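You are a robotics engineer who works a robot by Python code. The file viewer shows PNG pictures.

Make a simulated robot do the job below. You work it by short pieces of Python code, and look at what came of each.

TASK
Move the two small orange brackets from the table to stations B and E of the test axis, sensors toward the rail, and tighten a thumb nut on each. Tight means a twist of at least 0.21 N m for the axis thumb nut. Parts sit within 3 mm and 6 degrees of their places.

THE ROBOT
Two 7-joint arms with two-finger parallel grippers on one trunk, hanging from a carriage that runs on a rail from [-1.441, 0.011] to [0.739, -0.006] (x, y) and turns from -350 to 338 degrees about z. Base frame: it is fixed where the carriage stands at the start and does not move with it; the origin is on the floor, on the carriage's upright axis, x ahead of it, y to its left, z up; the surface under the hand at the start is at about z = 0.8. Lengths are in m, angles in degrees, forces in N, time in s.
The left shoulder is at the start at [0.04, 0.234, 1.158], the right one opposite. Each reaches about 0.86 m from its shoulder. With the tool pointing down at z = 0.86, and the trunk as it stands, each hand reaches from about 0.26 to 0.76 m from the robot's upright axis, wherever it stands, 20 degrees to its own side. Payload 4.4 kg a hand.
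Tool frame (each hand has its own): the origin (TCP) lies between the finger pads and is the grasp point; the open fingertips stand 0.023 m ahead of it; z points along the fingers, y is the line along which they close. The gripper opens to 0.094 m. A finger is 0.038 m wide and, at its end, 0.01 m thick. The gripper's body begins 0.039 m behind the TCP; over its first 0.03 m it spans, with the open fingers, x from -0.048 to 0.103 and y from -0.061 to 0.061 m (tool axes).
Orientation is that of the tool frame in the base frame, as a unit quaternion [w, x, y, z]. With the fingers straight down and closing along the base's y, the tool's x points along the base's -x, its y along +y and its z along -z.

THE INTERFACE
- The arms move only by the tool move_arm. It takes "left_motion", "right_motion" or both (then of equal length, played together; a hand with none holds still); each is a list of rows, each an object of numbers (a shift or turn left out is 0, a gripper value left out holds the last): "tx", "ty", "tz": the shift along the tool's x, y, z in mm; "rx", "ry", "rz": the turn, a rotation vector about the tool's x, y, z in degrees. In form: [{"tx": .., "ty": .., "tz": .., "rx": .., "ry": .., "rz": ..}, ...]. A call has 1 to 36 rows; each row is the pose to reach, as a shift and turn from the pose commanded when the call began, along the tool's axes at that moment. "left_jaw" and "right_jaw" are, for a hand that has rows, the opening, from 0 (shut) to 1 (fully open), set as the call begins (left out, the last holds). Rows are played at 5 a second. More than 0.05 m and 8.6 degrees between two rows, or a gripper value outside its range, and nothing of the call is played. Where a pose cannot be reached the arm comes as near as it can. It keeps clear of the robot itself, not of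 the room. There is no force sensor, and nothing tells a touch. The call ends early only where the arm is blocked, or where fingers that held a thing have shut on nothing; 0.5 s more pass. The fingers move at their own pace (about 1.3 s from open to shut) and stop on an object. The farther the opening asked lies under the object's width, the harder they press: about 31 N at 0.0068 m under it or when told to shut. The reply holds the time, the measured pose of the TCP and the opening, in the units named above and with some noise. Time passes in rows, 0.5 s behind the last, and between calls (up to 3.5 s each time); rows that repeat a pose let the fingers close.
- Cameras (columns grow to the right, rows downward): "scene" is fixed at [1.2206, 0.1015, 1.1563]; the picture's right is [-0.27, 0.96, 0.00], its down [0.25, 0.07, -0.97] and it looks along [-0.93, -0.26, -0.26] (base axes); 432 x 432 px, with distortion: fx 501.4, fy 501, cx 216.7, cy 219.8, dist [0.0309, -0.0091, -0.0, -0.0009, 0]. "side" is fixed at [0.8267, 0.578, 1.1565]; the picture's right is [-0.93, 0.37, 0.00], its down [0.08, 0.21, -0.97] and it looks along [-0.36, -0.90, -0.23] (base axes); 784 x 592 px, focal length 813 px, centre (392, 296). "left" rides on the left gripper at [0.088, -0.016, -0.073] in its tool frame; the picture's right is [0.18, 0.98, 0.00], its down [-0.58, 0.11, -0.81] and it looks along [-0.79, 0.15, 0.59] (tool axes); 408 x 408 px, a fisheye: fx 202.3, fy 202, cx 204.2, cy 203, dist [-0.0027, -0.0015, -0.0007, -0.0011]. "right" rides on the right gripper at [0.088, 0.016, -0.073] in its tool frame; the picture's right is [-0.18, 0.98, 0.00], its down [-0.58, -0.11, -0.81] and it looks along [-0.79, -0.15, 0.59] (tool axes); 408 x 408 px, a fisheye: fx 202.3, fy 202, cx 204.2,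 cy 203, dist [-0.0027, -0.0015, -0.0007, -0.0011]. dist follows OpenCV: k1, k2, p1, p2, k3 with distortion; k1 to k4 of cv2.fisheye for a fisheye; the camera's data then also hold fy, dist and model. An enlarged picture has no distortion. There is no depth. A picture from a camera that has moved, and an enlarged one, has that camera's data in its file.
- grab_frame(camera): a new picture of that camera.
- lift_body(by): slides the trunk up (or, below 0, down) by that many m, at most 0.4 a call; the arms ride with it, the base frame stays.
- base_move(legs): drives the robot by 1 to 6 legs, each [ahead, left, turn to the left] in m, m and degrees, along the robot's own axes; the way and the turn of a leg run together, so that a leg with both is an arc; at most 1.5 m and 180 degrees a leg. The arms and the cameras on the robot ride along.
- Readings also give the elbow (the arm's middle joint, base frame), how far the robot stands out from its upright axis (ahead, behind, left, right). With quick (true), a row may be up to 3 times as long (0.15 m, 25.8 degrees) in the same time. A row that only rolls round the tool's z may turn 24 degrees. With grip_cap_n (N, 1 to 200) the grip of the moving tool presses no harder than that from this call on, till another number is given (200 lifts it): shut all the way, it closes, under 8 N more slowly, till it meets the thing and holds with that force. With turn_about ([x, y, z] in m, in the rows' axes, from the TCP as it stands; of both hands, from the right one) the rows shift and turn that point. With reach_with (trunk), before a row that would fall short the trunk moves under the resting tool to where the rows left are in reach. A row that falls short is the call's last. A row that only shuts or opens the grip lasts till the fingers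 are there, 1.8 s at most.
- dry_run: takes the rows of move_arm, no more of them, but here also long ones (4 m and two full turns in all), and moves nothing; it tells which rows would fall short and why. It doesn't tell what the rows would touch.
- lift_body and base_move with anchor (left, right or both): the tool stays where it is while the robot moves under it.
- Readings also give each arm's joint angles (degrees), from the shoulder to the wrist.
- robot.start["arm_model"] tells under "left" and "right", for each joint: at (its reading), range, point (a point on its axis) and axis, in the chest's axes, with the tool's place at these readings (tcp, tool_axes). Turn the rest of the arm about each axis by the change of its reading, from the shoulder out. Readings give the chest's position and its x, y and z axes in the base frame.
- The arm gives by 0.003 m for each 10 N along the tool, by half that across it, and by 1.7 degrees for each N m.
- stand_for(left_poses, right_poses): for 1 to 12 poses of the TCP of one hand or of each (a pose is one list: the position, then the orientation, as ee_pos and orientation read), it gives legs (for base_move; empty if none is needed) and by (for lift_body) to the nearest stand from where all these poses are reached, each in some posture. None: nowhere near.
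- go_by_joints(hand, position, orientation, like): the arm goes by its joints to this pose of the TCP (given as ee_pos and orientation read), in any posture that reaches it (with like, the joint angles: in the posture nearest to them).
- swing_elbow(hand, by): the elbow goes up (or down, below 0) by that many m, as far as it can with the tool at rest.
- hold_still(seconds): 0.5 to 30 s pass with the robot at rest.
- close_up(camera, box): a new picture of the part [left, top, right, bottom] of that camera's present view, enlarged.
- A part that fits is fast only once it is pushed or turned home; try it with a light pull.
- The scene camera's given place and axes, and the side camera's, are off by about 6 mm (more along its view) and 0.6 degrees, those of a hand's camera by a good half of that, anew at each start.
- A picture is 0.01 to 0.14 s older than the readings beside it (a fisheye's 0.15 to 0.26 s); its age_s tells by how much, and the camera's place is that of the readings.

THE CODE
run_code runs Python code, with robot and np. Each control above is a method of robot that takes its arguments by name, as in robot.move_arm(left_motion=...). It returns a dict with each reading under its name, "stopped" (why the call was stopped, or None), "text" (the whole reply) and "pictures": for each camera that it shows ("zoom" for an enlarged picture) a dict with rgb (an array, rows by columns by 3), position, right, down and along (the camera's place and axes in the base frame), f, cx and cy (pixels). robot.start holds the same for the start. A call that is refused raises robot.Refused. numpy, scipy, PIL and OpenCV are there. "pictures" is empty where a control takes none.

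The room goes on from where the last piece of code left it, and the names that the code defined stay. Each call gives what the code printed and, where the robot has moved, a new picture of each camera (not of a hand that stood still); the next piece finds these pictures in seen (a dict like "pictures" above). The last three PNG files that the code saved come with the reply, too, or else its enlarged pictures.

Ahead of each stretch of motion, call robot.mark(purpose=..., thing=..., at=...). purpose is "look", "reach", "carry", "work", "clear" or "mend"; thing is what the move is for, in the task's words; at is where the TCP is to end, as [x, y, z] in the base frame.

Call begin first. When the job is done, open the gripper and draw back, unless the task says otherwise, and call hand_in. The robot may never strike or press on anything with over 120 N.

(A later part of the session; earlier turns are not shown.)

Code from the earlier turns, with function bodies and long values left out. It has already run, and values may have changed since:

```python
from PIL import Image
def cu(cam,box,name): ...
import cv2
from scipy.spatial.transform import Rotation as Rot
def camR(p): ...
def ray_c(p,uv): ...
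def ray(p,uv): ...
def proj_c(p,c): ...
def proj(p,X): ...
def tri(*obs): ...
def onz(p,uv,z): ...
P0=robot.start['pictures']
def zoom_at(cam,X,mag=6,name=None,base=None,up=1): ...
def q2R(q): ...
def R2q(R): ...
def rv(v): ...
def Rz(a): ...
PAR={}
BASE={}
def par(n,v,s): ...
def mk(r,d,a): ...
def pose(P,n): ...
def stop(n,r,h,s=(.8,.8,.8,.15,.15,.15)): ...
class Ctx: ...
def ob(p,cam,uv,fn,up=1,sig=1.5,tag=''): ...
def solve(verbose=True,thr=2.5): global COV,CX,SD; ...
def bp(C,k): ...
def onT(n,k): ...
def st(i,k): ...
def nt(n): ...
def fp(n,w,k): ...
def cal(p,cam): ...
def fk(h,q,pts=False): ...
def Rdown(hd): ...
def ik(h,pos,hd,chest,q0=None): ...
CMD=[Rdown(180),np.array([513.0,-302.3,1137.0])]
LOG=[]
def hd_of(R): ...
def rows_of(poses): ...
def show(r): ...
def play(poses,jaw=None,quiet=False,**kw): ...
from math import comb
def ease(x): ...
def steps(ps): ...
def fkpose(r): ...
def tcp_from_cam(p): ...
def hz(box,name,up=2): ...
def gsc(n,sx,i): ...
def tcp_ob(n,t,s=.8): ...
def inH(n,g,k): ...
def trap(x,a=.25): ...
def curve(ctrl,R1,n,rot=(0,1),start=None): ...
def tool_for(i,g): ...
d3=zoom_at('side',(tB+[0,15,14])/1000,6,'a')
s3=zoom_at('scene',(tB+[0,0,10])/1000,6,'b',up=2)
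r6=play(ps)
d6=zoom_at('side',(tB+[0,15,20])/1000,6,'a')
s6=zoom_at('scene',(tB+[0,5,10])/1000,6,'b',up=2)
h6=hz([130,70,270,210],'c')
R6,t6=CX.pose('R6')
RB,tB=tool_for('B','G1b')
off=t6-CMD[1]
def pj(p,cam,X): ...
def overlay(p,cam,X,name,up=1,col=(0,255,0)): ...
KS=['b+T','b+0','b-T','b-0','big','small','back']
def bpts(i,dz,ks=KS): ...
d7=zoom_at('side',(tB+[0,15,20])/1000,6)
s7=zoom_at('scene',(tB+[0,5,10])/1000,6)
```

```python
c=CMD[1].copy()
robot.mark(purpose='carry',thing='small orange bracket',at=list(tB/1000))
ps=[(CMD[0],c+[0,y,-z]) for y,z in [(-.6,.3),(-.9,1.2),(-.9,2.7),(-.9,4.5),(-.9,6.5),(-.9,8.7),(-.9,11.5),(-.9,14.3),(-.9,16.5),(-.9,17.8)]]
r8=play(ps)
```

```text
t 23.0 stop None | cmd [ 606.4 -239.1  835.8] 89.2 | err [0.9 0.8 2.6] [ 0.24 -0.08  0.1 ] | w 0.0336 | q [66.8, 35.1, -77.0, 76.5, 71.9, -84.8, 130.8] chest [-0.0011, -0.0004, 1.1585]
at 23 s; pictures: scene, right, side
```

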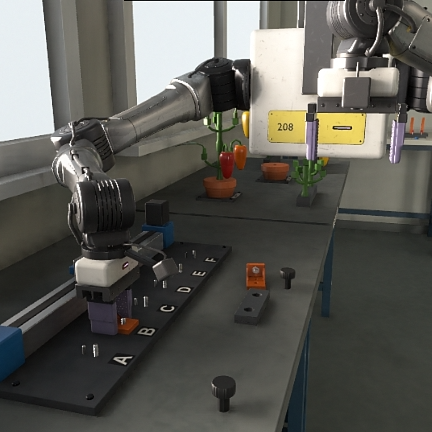

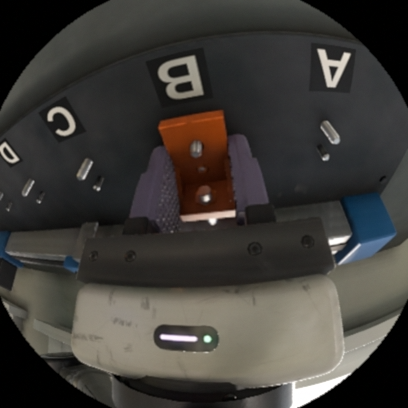

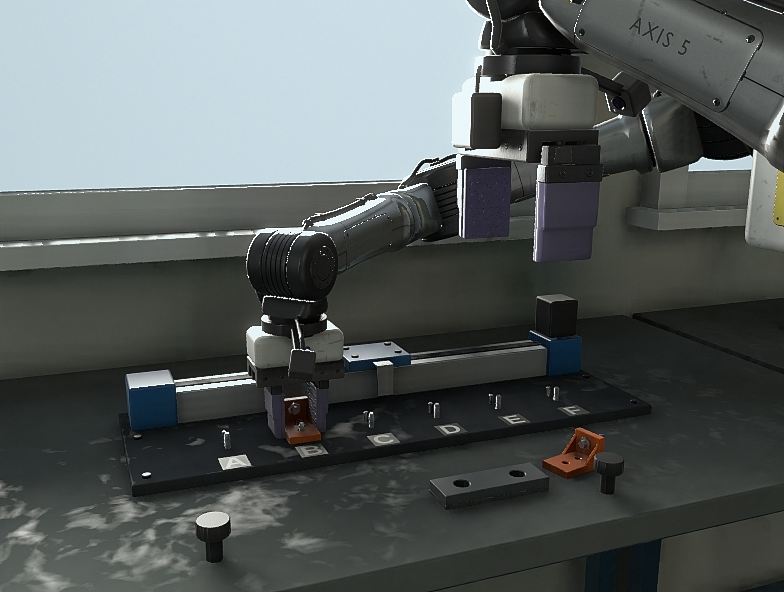

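```python
d8=zoom_at('side',(tB+[0,15,5])/1000,6);s8=zoom_at('scene',(tB+[0,5,0])/1000,6)
print(overlay(d8,'side',bpts('B',0),'a').tolist());print(overlay(s8,'scene',bpts('B',0),'b',2).tolist())
h8=hz([130,70,270,210],'c');print(tcp_from_cam(h8))
```

```text
[[307.0, 478.0], [308.0, 518.0], [492.0, 451.0], [493.0, 491.0], [376.0, 432.0], [350.0, 396.0], [342.0, 317.0]]
[[662.0, 682.0], [665.0, 739.0], [783.0, 558.0], [786.0, 614.0], [606.0, 602.0], [474.0, 584.0], [437.0, 476.0]]
[ 606.7315 -238.2648  835.4767]
at 23 s; pictures: a.png, b.png, c.png
```

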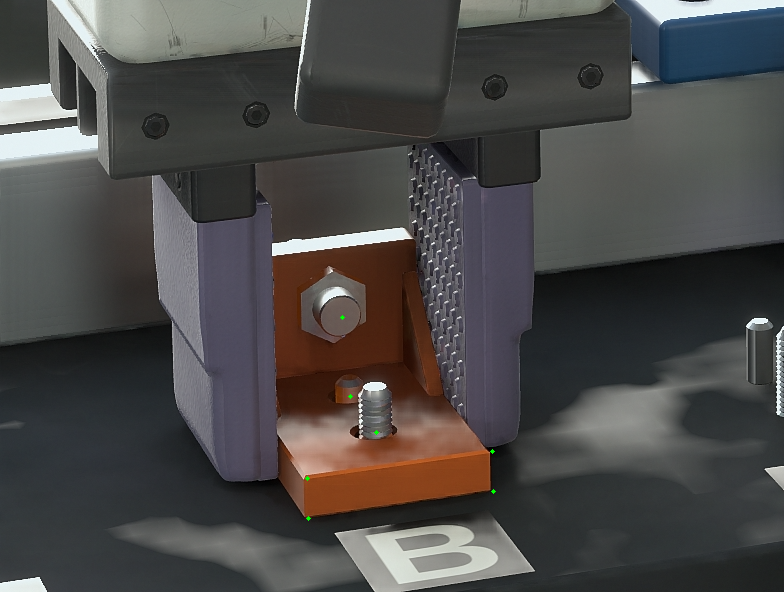

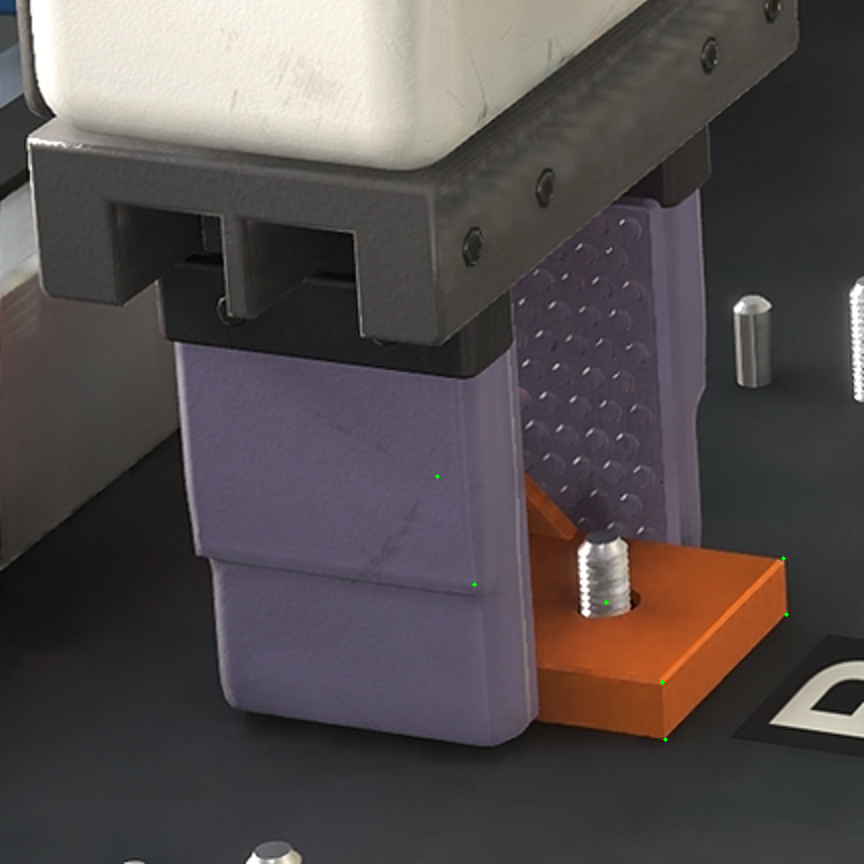

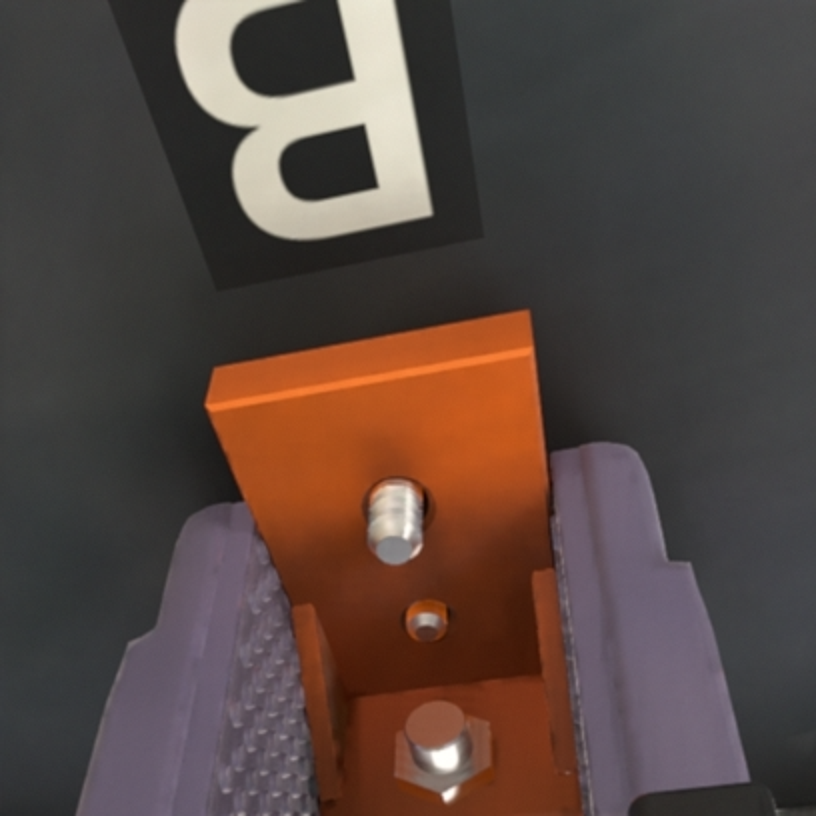

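```python
robot.mark(purpose='clear',thing='small orange bracket',at=list((CMD[1]+[0,0,45])/1000))
play([tuple(CMD)],jaw=.48)
g2=np.array([*PAR['b2'][:2],PAR['zt'][0]])+Rz(PAR['b2'][2])@[19.5,0,26]
OFF=np.array([.1,.3,-.5])
c=CMD[1].copy()
up=[(CMD[0],c+[0,0,z]) for z in (4,15,30,45)]
def bez(C,s):
    m=len(C)-1;return sum(comb(m,k)*s**k*(1-s)**(m-k)*np.array(C[k],float) for k in range(m+1))
def flow(start,ctrl,R1,n,rot=(0,1)):
    # leaves 'start' already moving, ends at rest
    R0,t0=start;w=np.degrees(Rot.from_matrix(R1@R0.T).as_rotvec());out=[]
    for i in range(1,n+1):
        x=i/n;s=x+x*x-x**3
        out.append((rv(w*trap((x-rot[0])/(rot[1]-rot[0]),.15))@R0,bez([t0]+list(ctrl),s)))
    return out
ps=up+flow(up[-1],[c+[0,0,115],g2+[0,0,120],g2-OFF+[0,0,42]],Rdown(PAR['b2'][2]),17,(0,.92))
print(g2,steps(ps),[p[1].round(0).tolist() for p in ps]);d=robot.dry_run(right_motion=rows_of(ps));print(d['text'])
if 'every row' in d['text']:
    robot.mark(purpose='reach',thing='second small orange bracket',at=list(g2/1000))
    r9=play(ps)
```

```text
t 23.8 stop None | cmd [ 606.4 -239.1  835.8] 89.2 | err [0.8 0.9 2.5] [ 0.24 -0.08  0.1 ] | w 0.0445 | q [66.8, 35.1, -77.0, 76.5, 71.9, -84.8, 130.8] chest [-0.0011, -0.0004, 1.1585]
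[352.9848 -72.6181 825.4835] (np.float64(35.276612632066126), np.float64(7.819981926340466)) [[606.0, -239.0, 840.0], [606.0, -239.0, 851.0], [606.0, -239.0, 866.0], [606.0, -239.0, 881.0], [604.0, -237.0, 893.0], [595.0, -231.0, 904.0], [580.0, -221.0, 914.0], [559.0, -208.0, 922.0], [533.0, -191.0, 927.0], [505.0, -172.0, 930.0], [475.0, -153.0, 930.0], [447.0, -134.0, 927.0], [420.0, -117.0, 922.0], [398.0, -102.0, 915.0], [381.0, -91.0, 907.0], [368.0, -83.0, 898.0], [360.0, -77.0, 889.0], [355.0, -74.0, 880.0], [353.0, -73.0, 874.0], [353.0, -73.0, 870.0], [353.0, -73.0, 868.0]]
every row is in reach
t 28.4 stop None | cmd [352.9 -72.9 868. ] 193.2 | err [0.4 0.7 0. ] [ 0.14 -0.21  0.01] | w 0.0445 | q [68.6, 30.9, -90.9, 126.2, 68.1, -91.1, 82.0] chest [-0.0011, -0.0004, 1.1585]
at 28 s; pictures: scene, right, side
```

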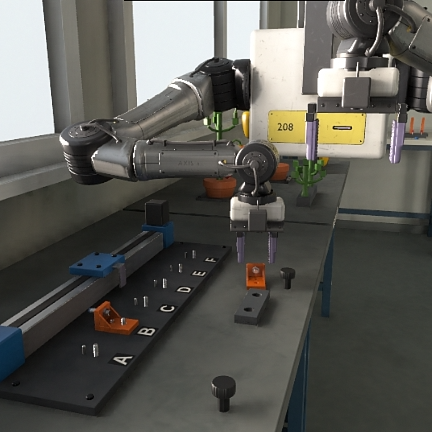

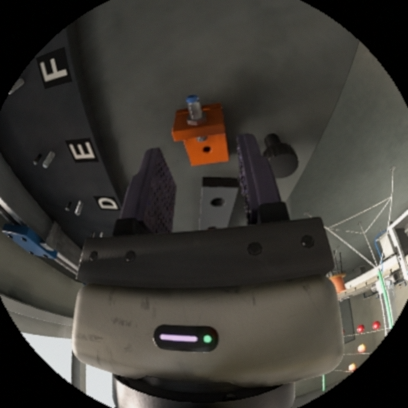

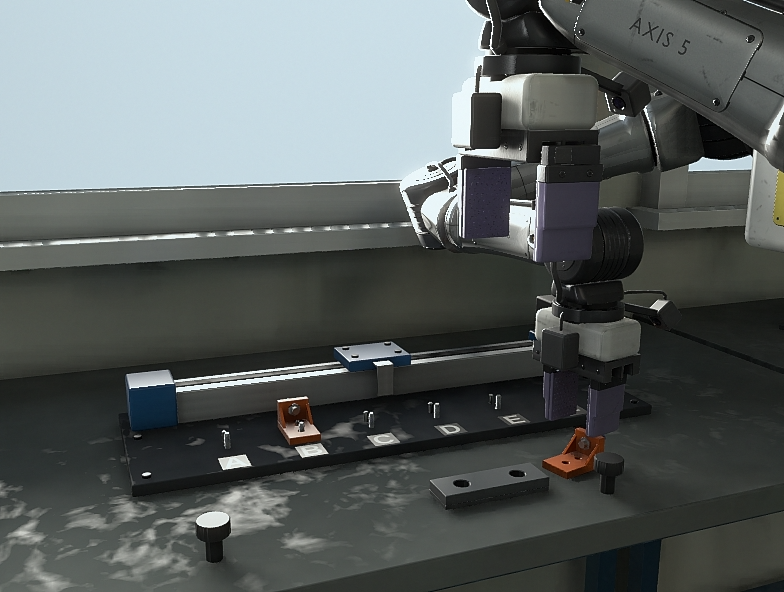

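```python
d9=zoom_at('side',(g2+[0,0,55])/1000,5,'a');s9=zoom_at('scene',(g2+[0,0,40])/1000,5,'b',up=2)
h9=hz([130,60,290,220],'c');print(tcp_from_cam(h9))
```

```text
[354.0686 -70.7343 867.3648]
at 28 s; pictures: a.png, b.png, c.png
```

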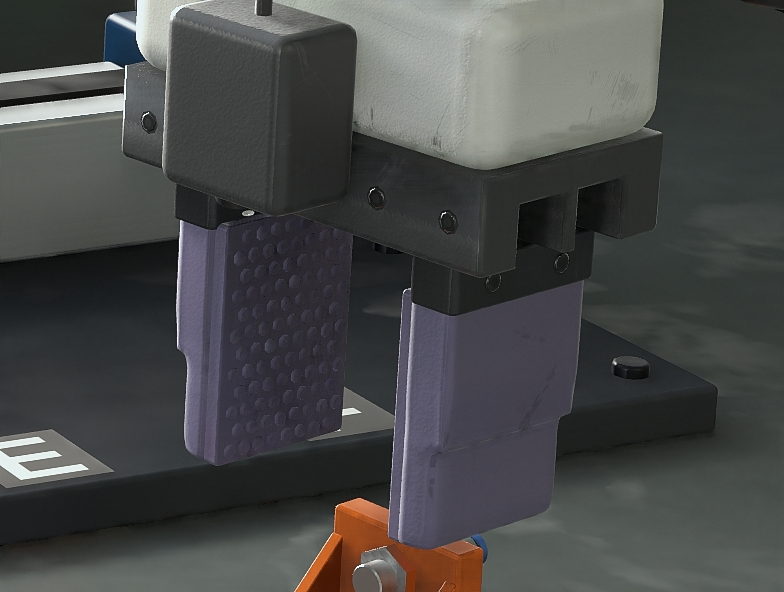

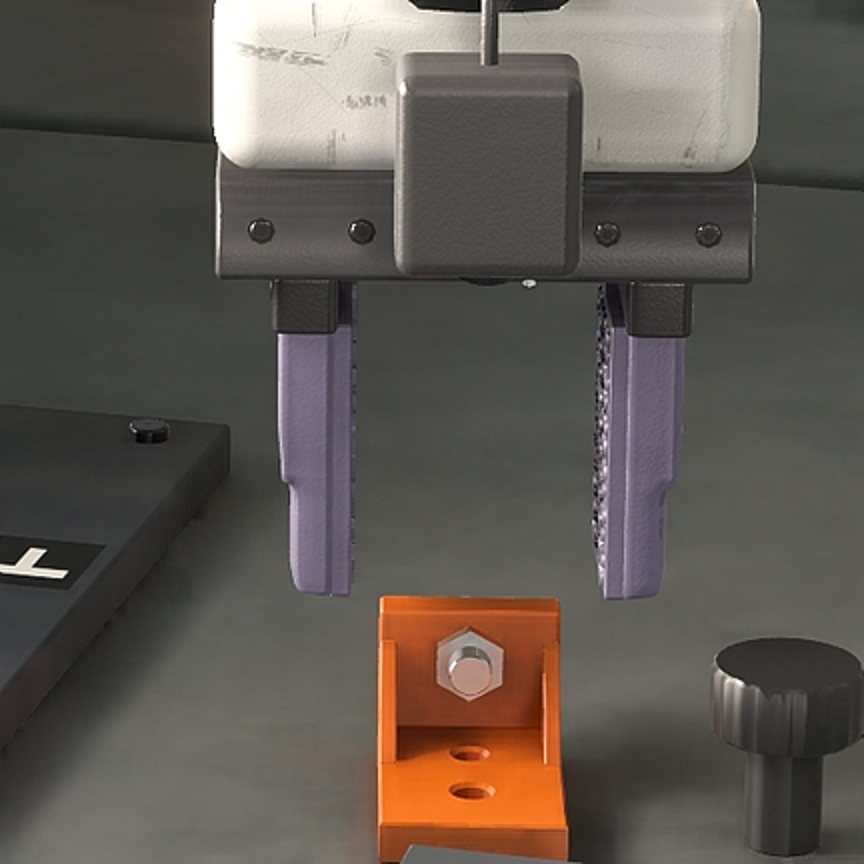

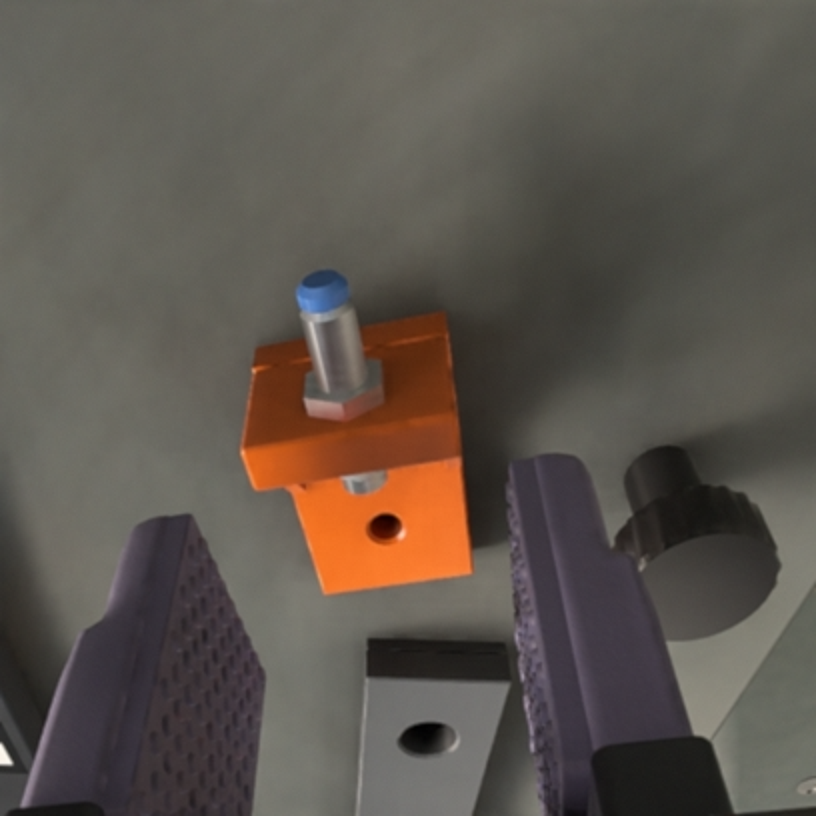

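```python
stop('R9',r9,'right');tcp_ob('R9',tcp_from_cam(h9));HC=('R9','right')
for k,uv in {'big':(385,528),'b+T':(324,595),'b-T':(472,573),'f+0':(255,348),'f-0':(444,312),'tip':(321,278)}.items(): ob(h9,HC,uv,onT('b2',k),2,1,'h9'+k)
for i,uv in enumerate([(260,230),(361,231),(607,233),(708,234)]): ob(s9,'scene',uv,gsc('R9',-1,i),2,.8,'gs9')
for i,uv in [(0,(149,122)),(2,(377,198)),(3,(449,222))]: ob(d9,'side',uv,gsc('R9',-1,i),1,1.2,'gs9')
solve();R9,t9=CX.pose('R9');off=t9-CMD[1];print(off,hd_of(R9),PAR['b2'])
g2=np.array([*PAR['b2'][:2],PAR['zt'][0]])+Rz(PAR['b2'][2])@[19.5,0,26]
assert np.abs(off).max()<3
robot.mark(purpose='reach',thing='second small orange bracket',at=list(g2/1000))
play(curve([g2-(off+OFF)/2+[0,0,21],g2-(off+OFF)/2],CMD[0],6))
r10=play([tuple(CMD)]*3,jaw=0)
h10=hz([130,70,270,210],'c');print(tcp_from_cam(h10))
d10=zoom_at('side',(g2+[0,0,12])/1000,6,'a');s10=zoom_at('scene',(g2+[0,0,10])/1000,6,'b',up=2)
```

```text
rms 0.5006121916845538
[ 0.5769  0.9756 -0.4272] 193.23061311211055 [372.0753 -67.957  193.1166]
t 30.0 stop None | cmd [352.7 -73.  826. ] 193.2 | err [1.8 0.2 0.7] [ 0.14 -0.21 -0.11] | w 0.0445 | q [64.8, 30.9, -93.5, 123.1, 62.8, -88.1, 80.1] chest [-0.0012, -0.0005, 1.1585]
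t 31.1 stop None | cmd [352.7 -73.  826. ] 193.2 | err [2.  0.2 0.7] [ 0.14 -0.21 -0.11] | w 0.0336 | q [64.8, 30.9, -93.5, 123.1, 62.8, -88.1, 80.1] chest [-0.0011, -0.0004, 1.1585]
[354.9163 -71.951  826.3933]
at 31 s; pictures: scene, right, side, c.png, a.png, b.png
```

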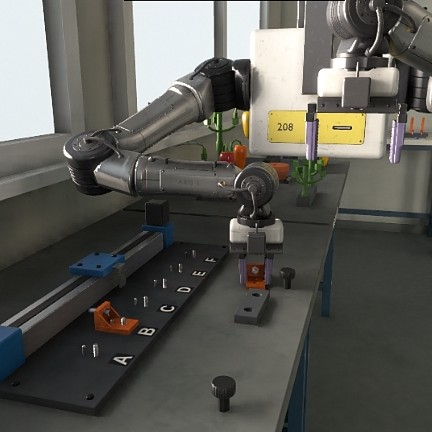

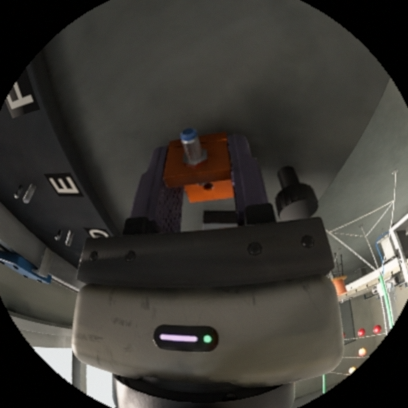

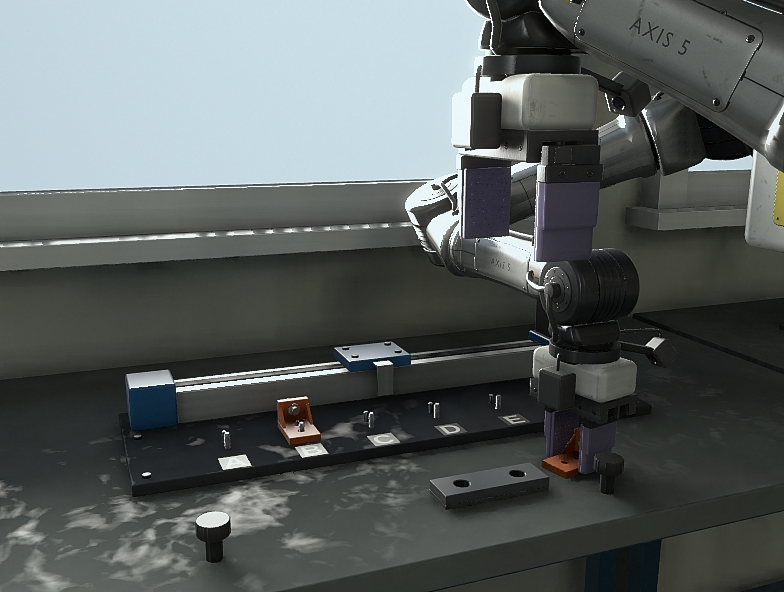

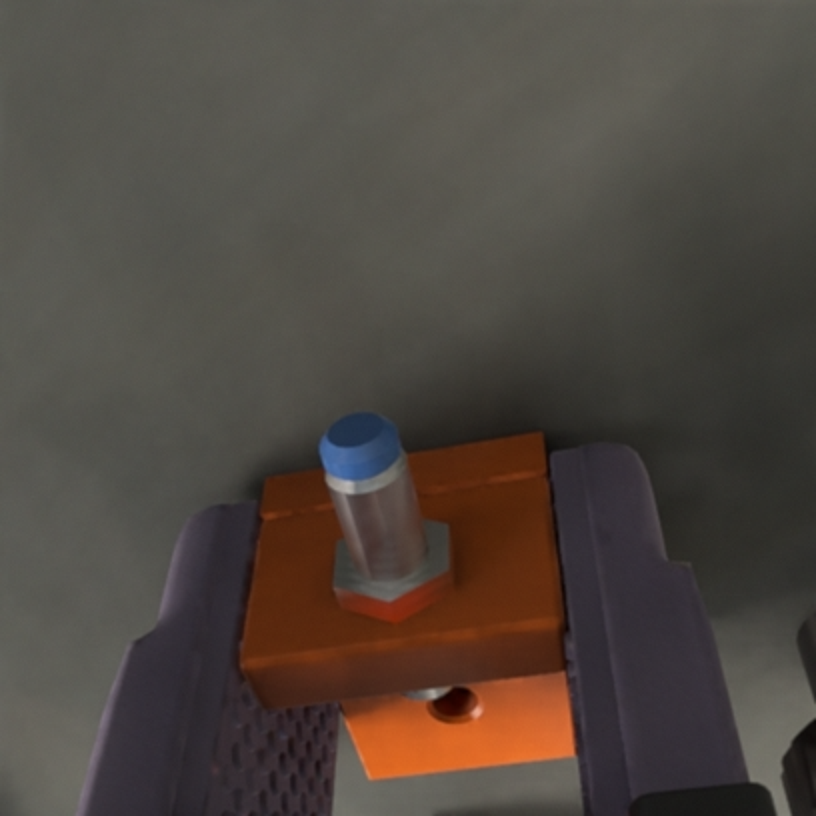

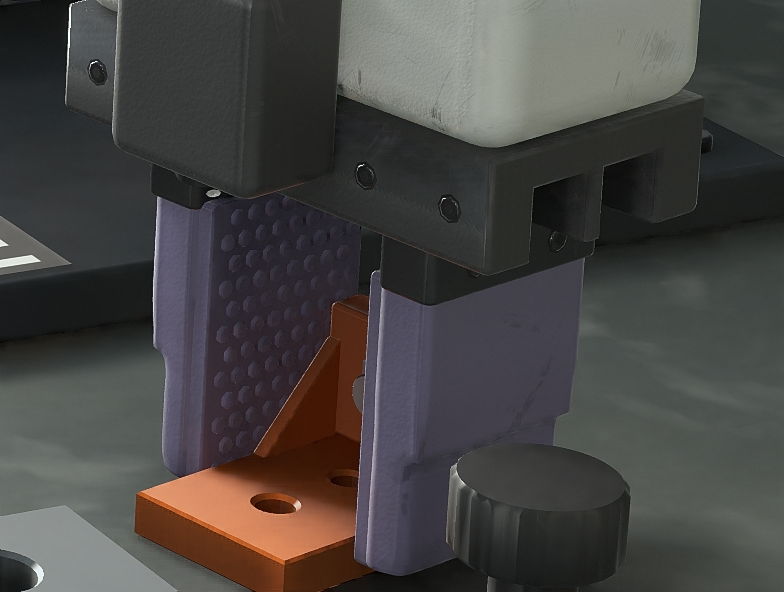

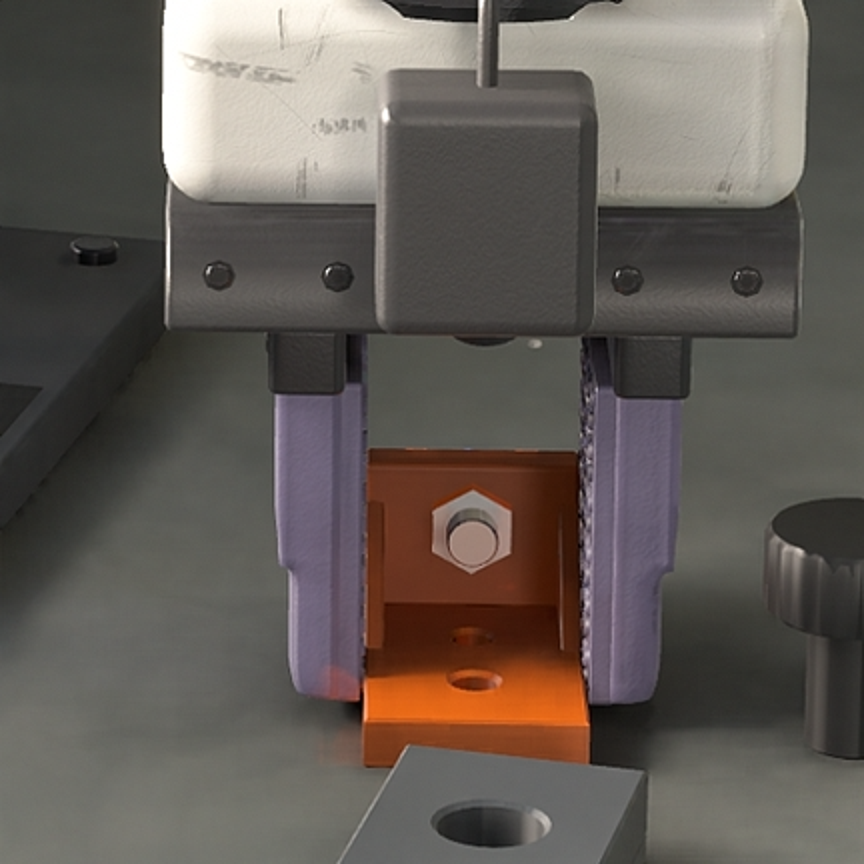

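```python
stop('R10',r10,'right');tcp_ob('R10',tcp_from_cam(h10));HC=('R10','right')
BASE['G2']=(np.diag([1.,-1,-1]),np.array([-18,0,26.]));par('G2',np.zeros(6),[3,1,3,.5,1,.5])
for k,uv in {'big':(455,704),'b+T':(368,780),'b-T':(576,755),'f+0':(265,478),'f-0':(544,431),'tip':(356,429)}.items(): ob(h10,HC,uv,inH('R10','G2',k),2,1,'h10'+k)
for k,uv in {'b+T':(135,494),'b+0':(135,533),'b-T':(285,562),'big':(275,502)}.items(): ob(d10,'side',uv,inH('R10','G2',k),1,1.2,'d10'+k)
for k,uv in {'b+T':(363,722),'b-T':(590,726),'b+0':(364,766),'big':(474,680),'small':(472,636),'back':(472,544)}.items(): ob(s10,'scene',uv,inH('R10','G2',k),2,.8,'s10'+k)
for i,uv in enumerate([(218,274),(338,276),(627,280),(747,281)]): ob(s10,'scene',uv,gsc('R10',-1,i),2,.8,'gs10')
for i,uv in [(0,(97,72)),(2,(365,175)),(3,(449,208))]: ob(d10,'side',uv,gsc('R10',-1,i),1,1.2,'gs10')
solve();print(PAR['G2'],CX.pose('R10')[1]-CMD[1])
RE,tE=tool_for('E','G2');print(RE,tE,hd_of(RE))
print('table far edge',onz(cal(P0['side'],'side'),(620,316),.8),onz(cal(P0['side'],'side'),(0,380),.8))
w1=cu('side',[600,170,760,290],'a');w2=cu('scene',[70,110,170,210],'b')
print(r10['right_elbow'],r10['stands out'])
```

```text
rms 0.5195872209680026
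[-0.657   0.0372 -0.9215 -0.0652 -0.2716 -0.0231] [1.551  0.2695 0.4936]
[[-0.0084 -1.      0.0012]
 [-1.      0.0085  0.0047]
 [-0.0047 -0.0011 -1.    ]] [ 366.6021 -235.9718  838.9628] 269.5159698197791
table far edge [-0.0779 -0.5686  0.8   ] [ 0.9235 -0.5842  0.8   ]
(592, 784, 3) {'position': array([0.8267, 0.578 , 1.1565]), 'right': array([-0.928 ,  0.3726,  0.    ]), 'down': array([ 0.0844,  0.2101, -0.974 ]), 'along': array([-0.3629, -0.9039, -0.2264]), 'f': 3984.9, 'cx': -1019.2, 'cy': 619.4, 'age_s': 0.03}
(432, 432, 3) {'position': array([1.2206, 0.1015, 1.1563]), 'right': array([-0.2689,  0.9632,  0.    ]), 'down': array([ 0.2515,  0.0702, -0.9653]), 'along': array([-0.9298, -0.2595, -0.2611]), 'f': 2169.4, 'cx': 633.0, 'cy': 474.3, 'age_s': 0.022}
[0.3432, -0.3983, 1.0146] [0.582, 0.094, 0.432, 0.464]
at 31 s; pictures: a.png, b.png
```

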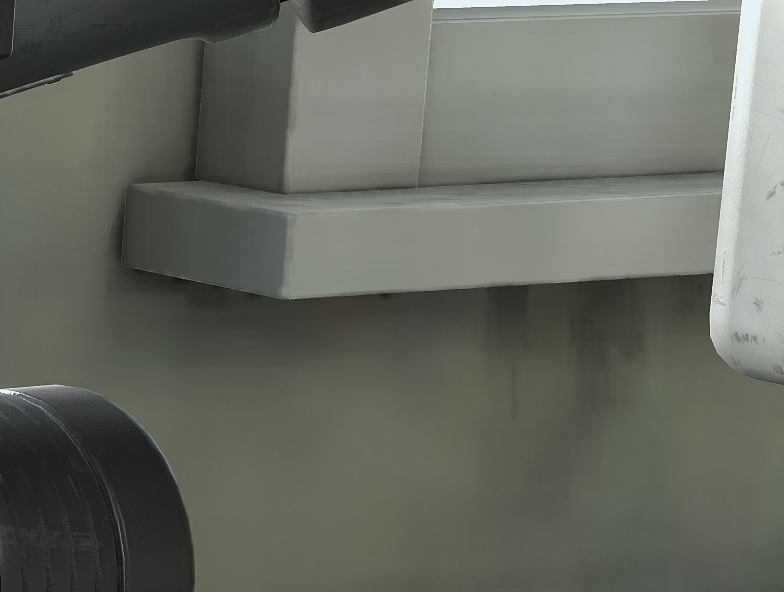

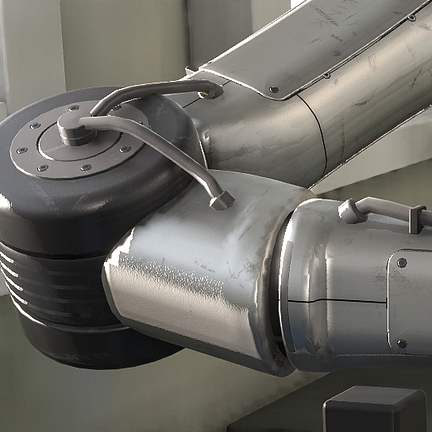

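```python
Image.fromarray(P0['scene']['rgb'][100:220,0:180]).resize((1080,720),Image.BICUBIC).save('a.png')
W=cal(w1,'side');o,d=ray(W,(290,212));sc=cal(P0['scene'],'scene')
for y in(-.5,-.55,-.6,-.65,-.7):
    X=o+d*(y-o[1])/d[1];print(X,(proj(sc,X)[0]-[0,100])*6)
print(ik('right',tE/1000,269.5,np.array([0,0,1.1585]),r10['right_joint angles']))
ps=curve([CMD[1]+[0,0,90],tE+[0,0,70],tE+[0,0,20]],Rdown(hd_of(RE)),20,(.22,.97))
d=robot.dry_run(right_motion=rows_of(ps));print({k:v for k,v in d.items() if k!='pictures'})
```

```text
[-0.0887 -0.5     0.9918] [839.7425 276.8711]
[-0.1312 -0.55    0.9841] [782.4454 279.4021]
[-0.1736 -0.6     0.9764] [729.2159 281.7448]
[-0.2161 -0.65    0.9686] [679.6332 283.9195]
[-0.2585 -0.7     0.9609] [633.3332 285.9439]
(array([ 65.,  58., -90., 129.,  66., -82., -17.]), np.float64(0.0), array([ 0.25, -0.53,  1.06]))
{'stopped': None, 'text': 'every row is in reach', 'every row is in reach': ''}
at 31 s; pictures: scene, side, a.png
```

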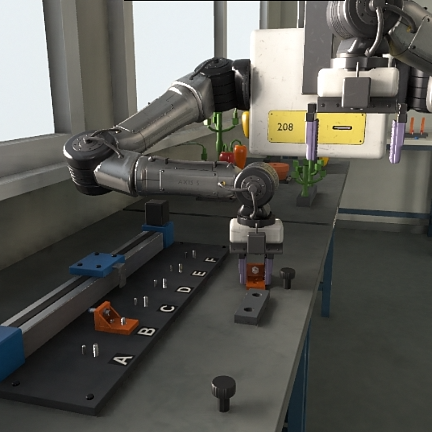

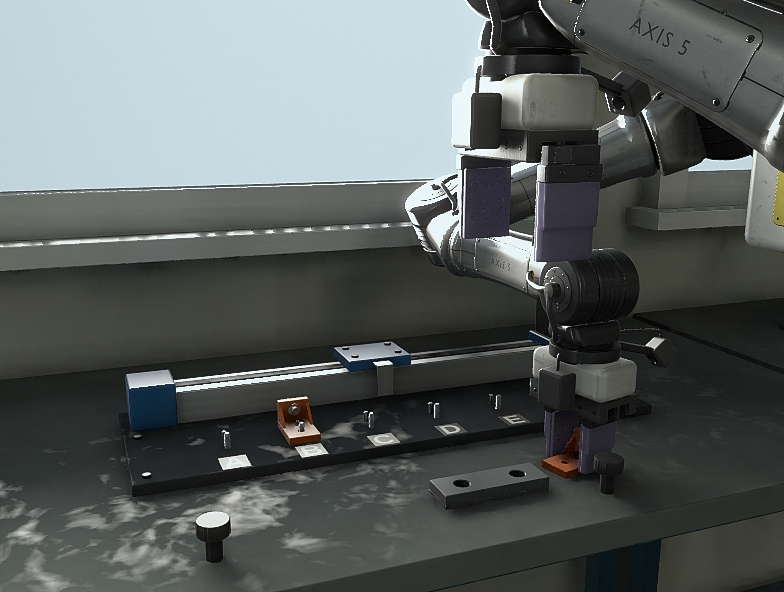

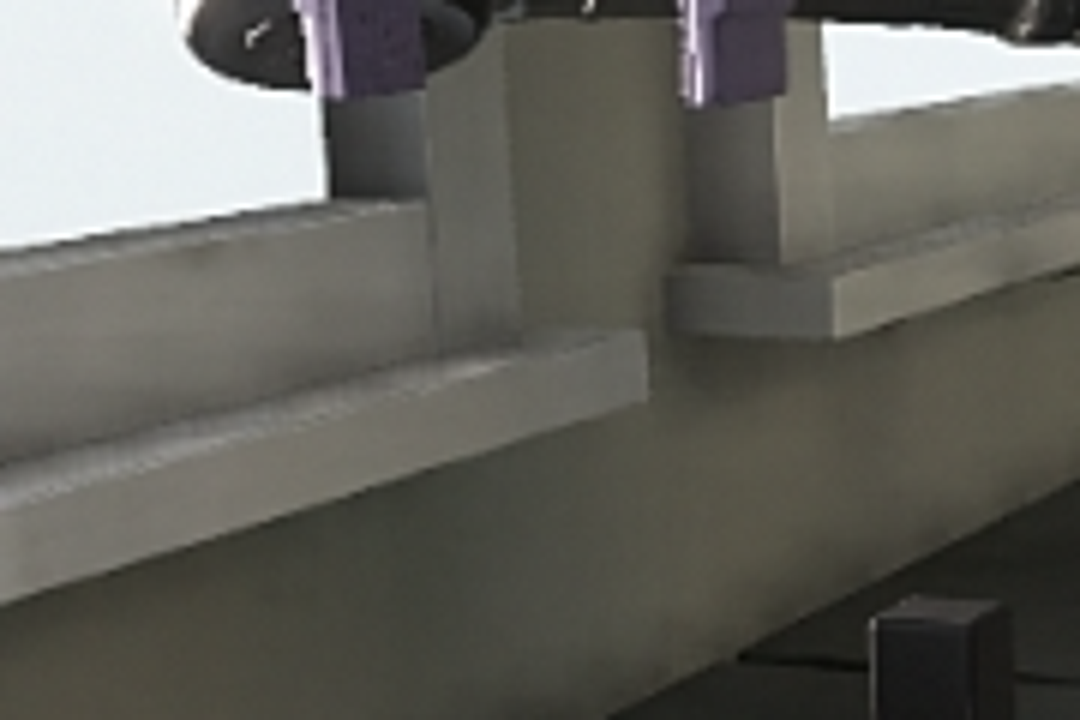

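```python
f6=lambda u,v:((u+.5)/6-.0,100+(v+.5)/6)
for n,a,b in[('sill front top',(290,212),(835,278)),('sill back top',(130,185),(665,268)),('frame front',(286,192),(781,264)),('frame front2',(420,187),(830,255))]: print(n,tri((W,a),(sc,f6(*b))))
def ony(p,uv,y):
    o,d=ray(p,uv);return o+d*(y-o[1])/d[1]
print('near sill end',ony(sc,f6(645,332),-.508),'frame post',ony(sc,f6(520,346),-.555),ony(sc,f6(428,202),-.555))
for n,uv in[('pot',(220,196)),('pot2',(275,181)),('green',(308,203))]: print(n,onz(sc,uv,.8))
Image.fromarray(P0['scene']['rgb'][20:230,150:400]).resize((1000,840),Image.BICUBIC).save('a.png')
for c,t,r in LOG: print(r['right_elbow'],r['stands out'])
```

```text
sill front top (array([-0.0918, -0.5036,  0.9909]), [np.float64(0.34), np.float64(0.34)])
sill back top (array([-0.0959, -0.5941,  0.9911]), [np.float64(0.95), np.float64(0.95)])
frame front (array([-0.1272, -0.5482,  0.9917]), [np.float64(0.15), np.float64(0.15)])
frame front2 (array([-0.1889, -0.5506,  0.9899]), [np.float64(0.58), np.float64(0.58)])
near sill end [ 0.0879 -0.508   0.989 ] frame post [ 0.1081 -0.555   0.9842] [ 0.1682 -0.555   1.049 ]
pot [-0.353  -0.3395  0.8   ]
pot2 [-0.6626 -0.207   0.8   ]
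green [-0.3263 -0.0462  0.8   ]
[0.3883, -0.3452, 1.0758] [0.625, 0.094, 0.432, 0.413]
[0.3847, -0.3374, 1.0518] [0.627, 0.094, 0.432, 0.405]
[0.3847, -0.3374, 1.0518] [0.627, 0.094, 0.432, 0.405]
[0.3807, -0.3741, 1.0871] [0.636, 0.094, 0.432, 0.449]
[0.3915, -0.3197, 1.0641] [0.667, 0.094, 0.432, 0.391]
[0.3869, -0.3082, 1.0417] [0.667, 0.094, 0.432, 0.383]
[0.3869, -0.3082, 1.0417] [0.666, 0.094, 0.432, 0.383]
[0.3418, -0.4296, 1.0469] [0.662, 0.094, 0.432, 0.508]
[0.3423, -0.4281, 1.0455] [0.661, 0.094, 0.432, 0.506]
[0.3434, -0.4235, 1.036] [0.662, 0.094, 0.432, 0.502]
[0.3434, -0.4235, 1.036] [0.662, 0.094, 0.432, 0.503]
[0.3534, -0.3994, 1.0346] [0.583, 0.094, 0.432, 0.463]
[0.3444, -0.3998, 1.0143] [0.582, 0.094, 0.432, 0.464]
[0.3432, -0.3983, 1.0146] [0.582, 0.094, 0.432, 0.464]
at 31 s; pictures: a.png
```

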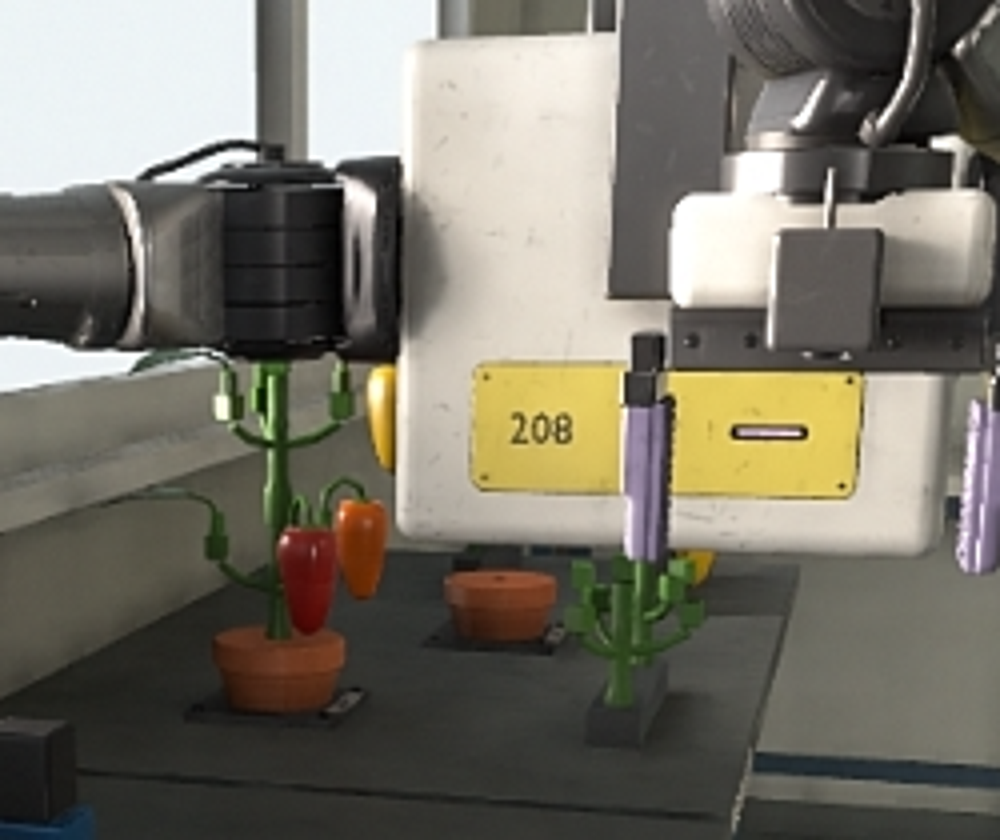

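```python
q=np.array(r10['right_joint angles'])
for dz in np.linspace(0,.32,5):
    q,e,el=ik('right',np.array([.354,-.085,.895]),200,np.array([0,0,1.1585+dz]),q);print(dz,q,e,el)
ch=np.array([0,0,1.4785])
for n,p,hd,cx in[('E',[.366,-.236,.88],269.5,0),('E',[.366,-.236,.839],269.5,0),('n2',[.362,-.012,.845],250,0),('En',[.366,-.217,.88],300,0),('En',[.366,-.217,.862],180,0),('up',[.5,-.15,.93],180,.12),('n1',[.734,-.031,.845],250,.25),('Bn',[.607,-.219,.88],300,.25)]:
    q,e,el=ik('right',np.array(p),hd,ch+[cx,0,0],q);print(n,q,e,el)
```

```text
0.0 [ 71.  33. -89. 129.  72. -93.  75.] 0.0 [ 0.35 -0.41  1.05]
0.08 [ 64.  33. -94. 123.  61. -87.  72.] 0.0 [ 0.34 -0.41  1.09]
0.16 [ 57.  31. -98. 114.  53. -80.  68.] 0.0 [ 0.32 -0.4   1.13]
0.24 [  50.   28. -100.  103.   48.  -72.   64.] 0.0 [ 0.3  -0.39  1.18]
0.32 [  44.   24. -101.   88.   44.  -64.   60.] 0.0 [ 0.28 -0.36  1.22]
E [ 42.  41. -98.  89.  47. -54. -24.] 0.0 [ 0.24 -0.45  1.25]
E [ 39.  37. -98.  80.  47. -50. -27.] 0.0 [ 0.24 -0.43  1.23]
n2 [  40.   10. -100.   69.   45.  -60.    6.] 0.0 [ 0.28 -0.27  1.19]
En [ 42.  39. -98.  89.  47. -55. -53.] 0.0 [ 0.25 -0.44  1.24]
En [ 41.  37. -98.  85.  46. -53.  66.] 0.0 [ 0.24 -0.44  1.24]
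up [ 47.  34. -98.  95.  48. -64.  74.] 0.0 [ 0.4  -0.42  1.25]
n1 [ 43.   1. -90.  40.  56. -56. -20.] 0.0 [ 0.55 -0.21  1.21]
Bn [ 40.  40. -97.  90.  45. -56. -53.] 0.0 [ 0.49 -0.45  1.24]
at 31 s; pictures: none, as the robot has not moved
```

```python
robot.mark(purpose='carry',thing='second small orange bracket',at=list(tE/1000))
r11=play(curve([CMD[1]+[0,0,35],CMD[1]+[0,-14,50]],CMD[0],7))
assert not r11['stopped']
r12=robot.lift_body(by=0.32,anchor='right');print(r12['text']);show(r12)
```

```text
t 32.8 stop None | cmd [352.7 -87.  876. ] 193.2 | err [0.4 0.  1.1] [ 0.24 -0.09 -0.11] | w 0.0336 | q [69.5, 33.3, -90.6, 128.0, 69.1, -91.0, 81.4] chest [-0.0012, -0.0004, 1.1587]
time: 38.2
left_ee_pos: [0.531, 0.0905, 1.406]
left_orientation: [0.0, 0.0, 1.0, -0.001]
left_gripper_width: 0.0938
left_joint angles: [80.6, 22.7, -61.6, 94.8, 82.6, -115.2, 68.2]
left_elbow: [0.3949, 0.3523, 1.4344]
right_ee_pos: [0.3529, -0.0871, 0.8767]
right_orientation: [0.002, -0.114, 0.993, 0.001]
right_gripper_width: 0.0336
right_joint angles: [44.9, 22.8, -104.5, 85.1, 45.0, -60.0, 67.5]
right_elbow: [0.2852, -0.3511, 1.219]
trunk travel left (down, up): [-0.615, 0.155]
robot x, y, heading: [-0.0011, -0.0003, 0.3]
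stands out: [0.582, 0.094, 0.432, 0.428]
chest position: [0.0004, -0.0, 1.4772]
chest axes: [[1.0, 0.0, -0.0001], [0.0, 1.0, 0.0], [0.0001, 0.0, 1.0]]
t 38.2 stop None | cmd [352.7 -87.  876. ] 193.2 | err [ 0.2 -0.1  0.7] [ 0.14 -0.21 -0.11] | w 0.0336 | q [44.9, 22.8, -104.5, 85.1, 45.0, -60.0, 67.5] chest [0.0004, -0.0, 1.4772]
at 38 s; pictures: scene, right, left, side
```

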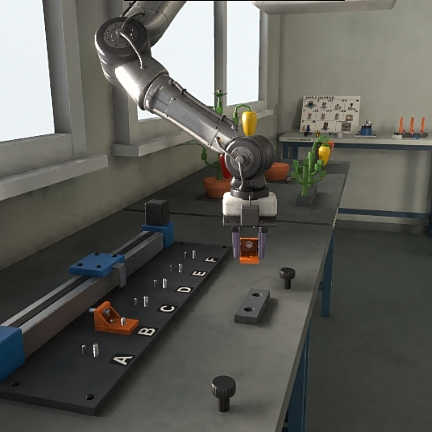

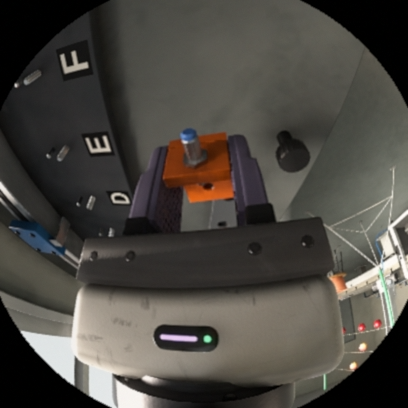

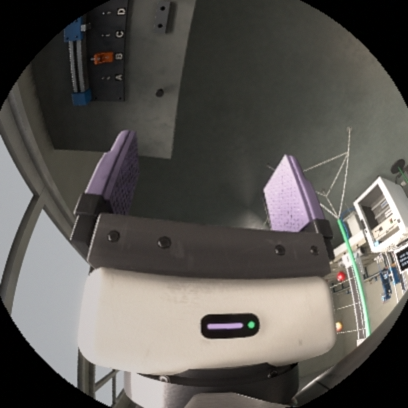

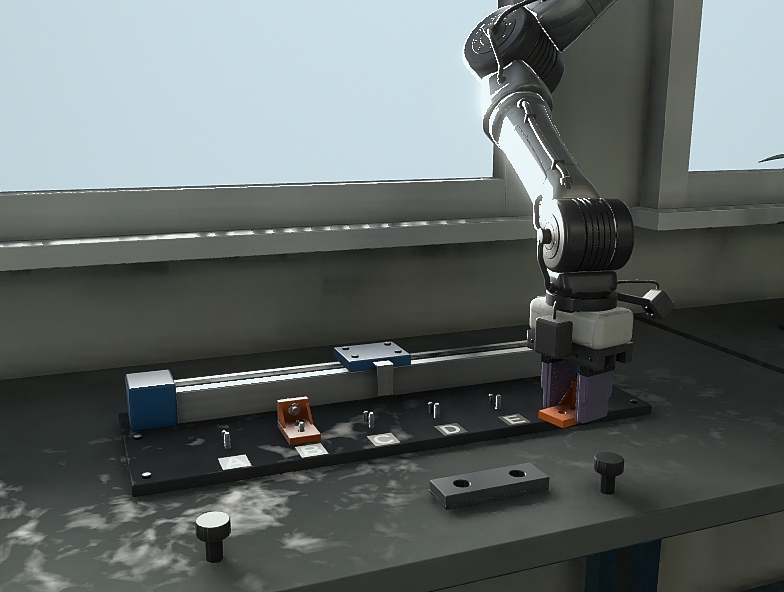

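```python
OFF=np.array([.5,.2,.3])
ps=curve([[360,-170,885],tE+[0,0,45],tE-OFF+[0,0,20.5]],Rdown(hd_of(RE)),15,(0,.9));print(steps(ps))
r13=play(ps);print(r13['right_elbow'],r13['stands out'])
```

```text
(np.float64(19.002149473011826), np.float64(6.6500872379036435))
t 41.5 stop None | cmd [ 366.1 -236.2  859.2] 269.5 | err [0.1 0.5 1.1] [ 0.08  0.08 -0.16] | w 0.0336 | q [56.2, 33.9, -124.2, 84.5, 53.1, -39.9, -11.8] chest [0.0005, -0.0, 1.4775]
[0.3014, -0.4187, 1.2823] [0.582, 0.094, 0.432, 0.506]
at 42 s; pictures: scene, right, side
```

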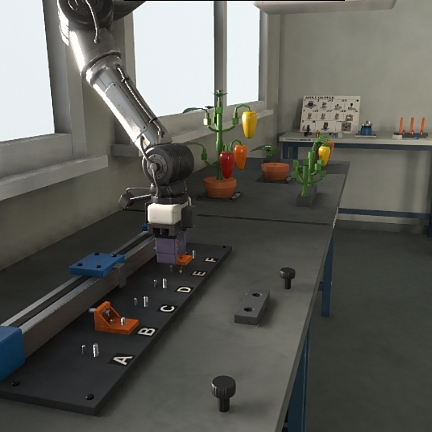

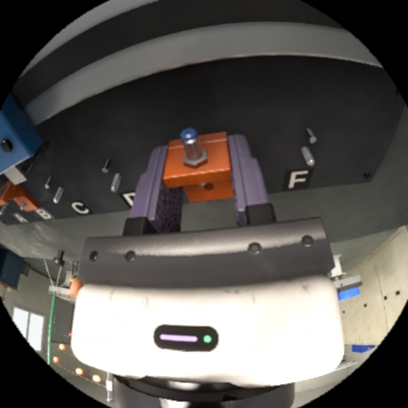

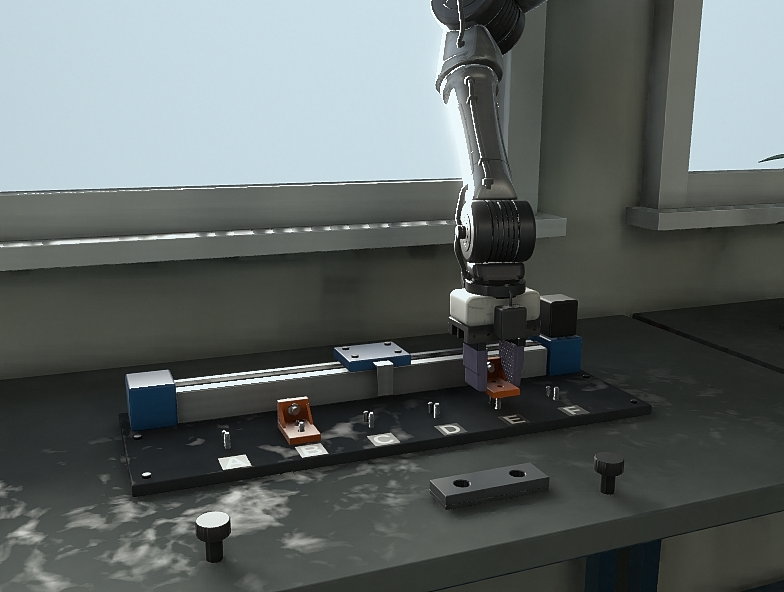

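```python
d13=zoom_at('side',(tE+[0,15,15])/1000,6);s13=zoom_at('scene',(tE+[0,5,15])/1000,6)
print(overlay(d13,'side',bpts('E',20.5),'a').tolist());print(overlay(s13,'scene',bpts('E',20.5),'b',2).tolist())
print(pj(d13,'side',[st('E',k)(CX) for k in('st','sb','pt')]),pj(s13,'scene',[st('E',k)(CX) for k in('st','sb','pt')])*2)
h13=hz([130,70,270,210],'c');print(tcp_from_cam(h13))
```

```text
[[339.0, 424.0], [338.0, 461.0], [494.0, 403.0], [492.0, 440.0], [377.0, 388.0], [333.0, 360.0], [325.0, 287.0]]
[[624.0, 594.0], [625.0, 640.0], [696.0, 524.0], [697.0, 569.0], [566.0, 549.0], [461.0, 539.0], [434.0, 453.0]]
[[374.9568 443.7712]
 [372.1681 522.2663]
 [330.5089 438.7202]] [[567.9557 617.9575]
 [570.3419 714.2092]
 [463.6343 636.8095]]
[ 365.     -233.7169  858.8805]
at 42 s; pictures: a.png, b.png, c.png
```

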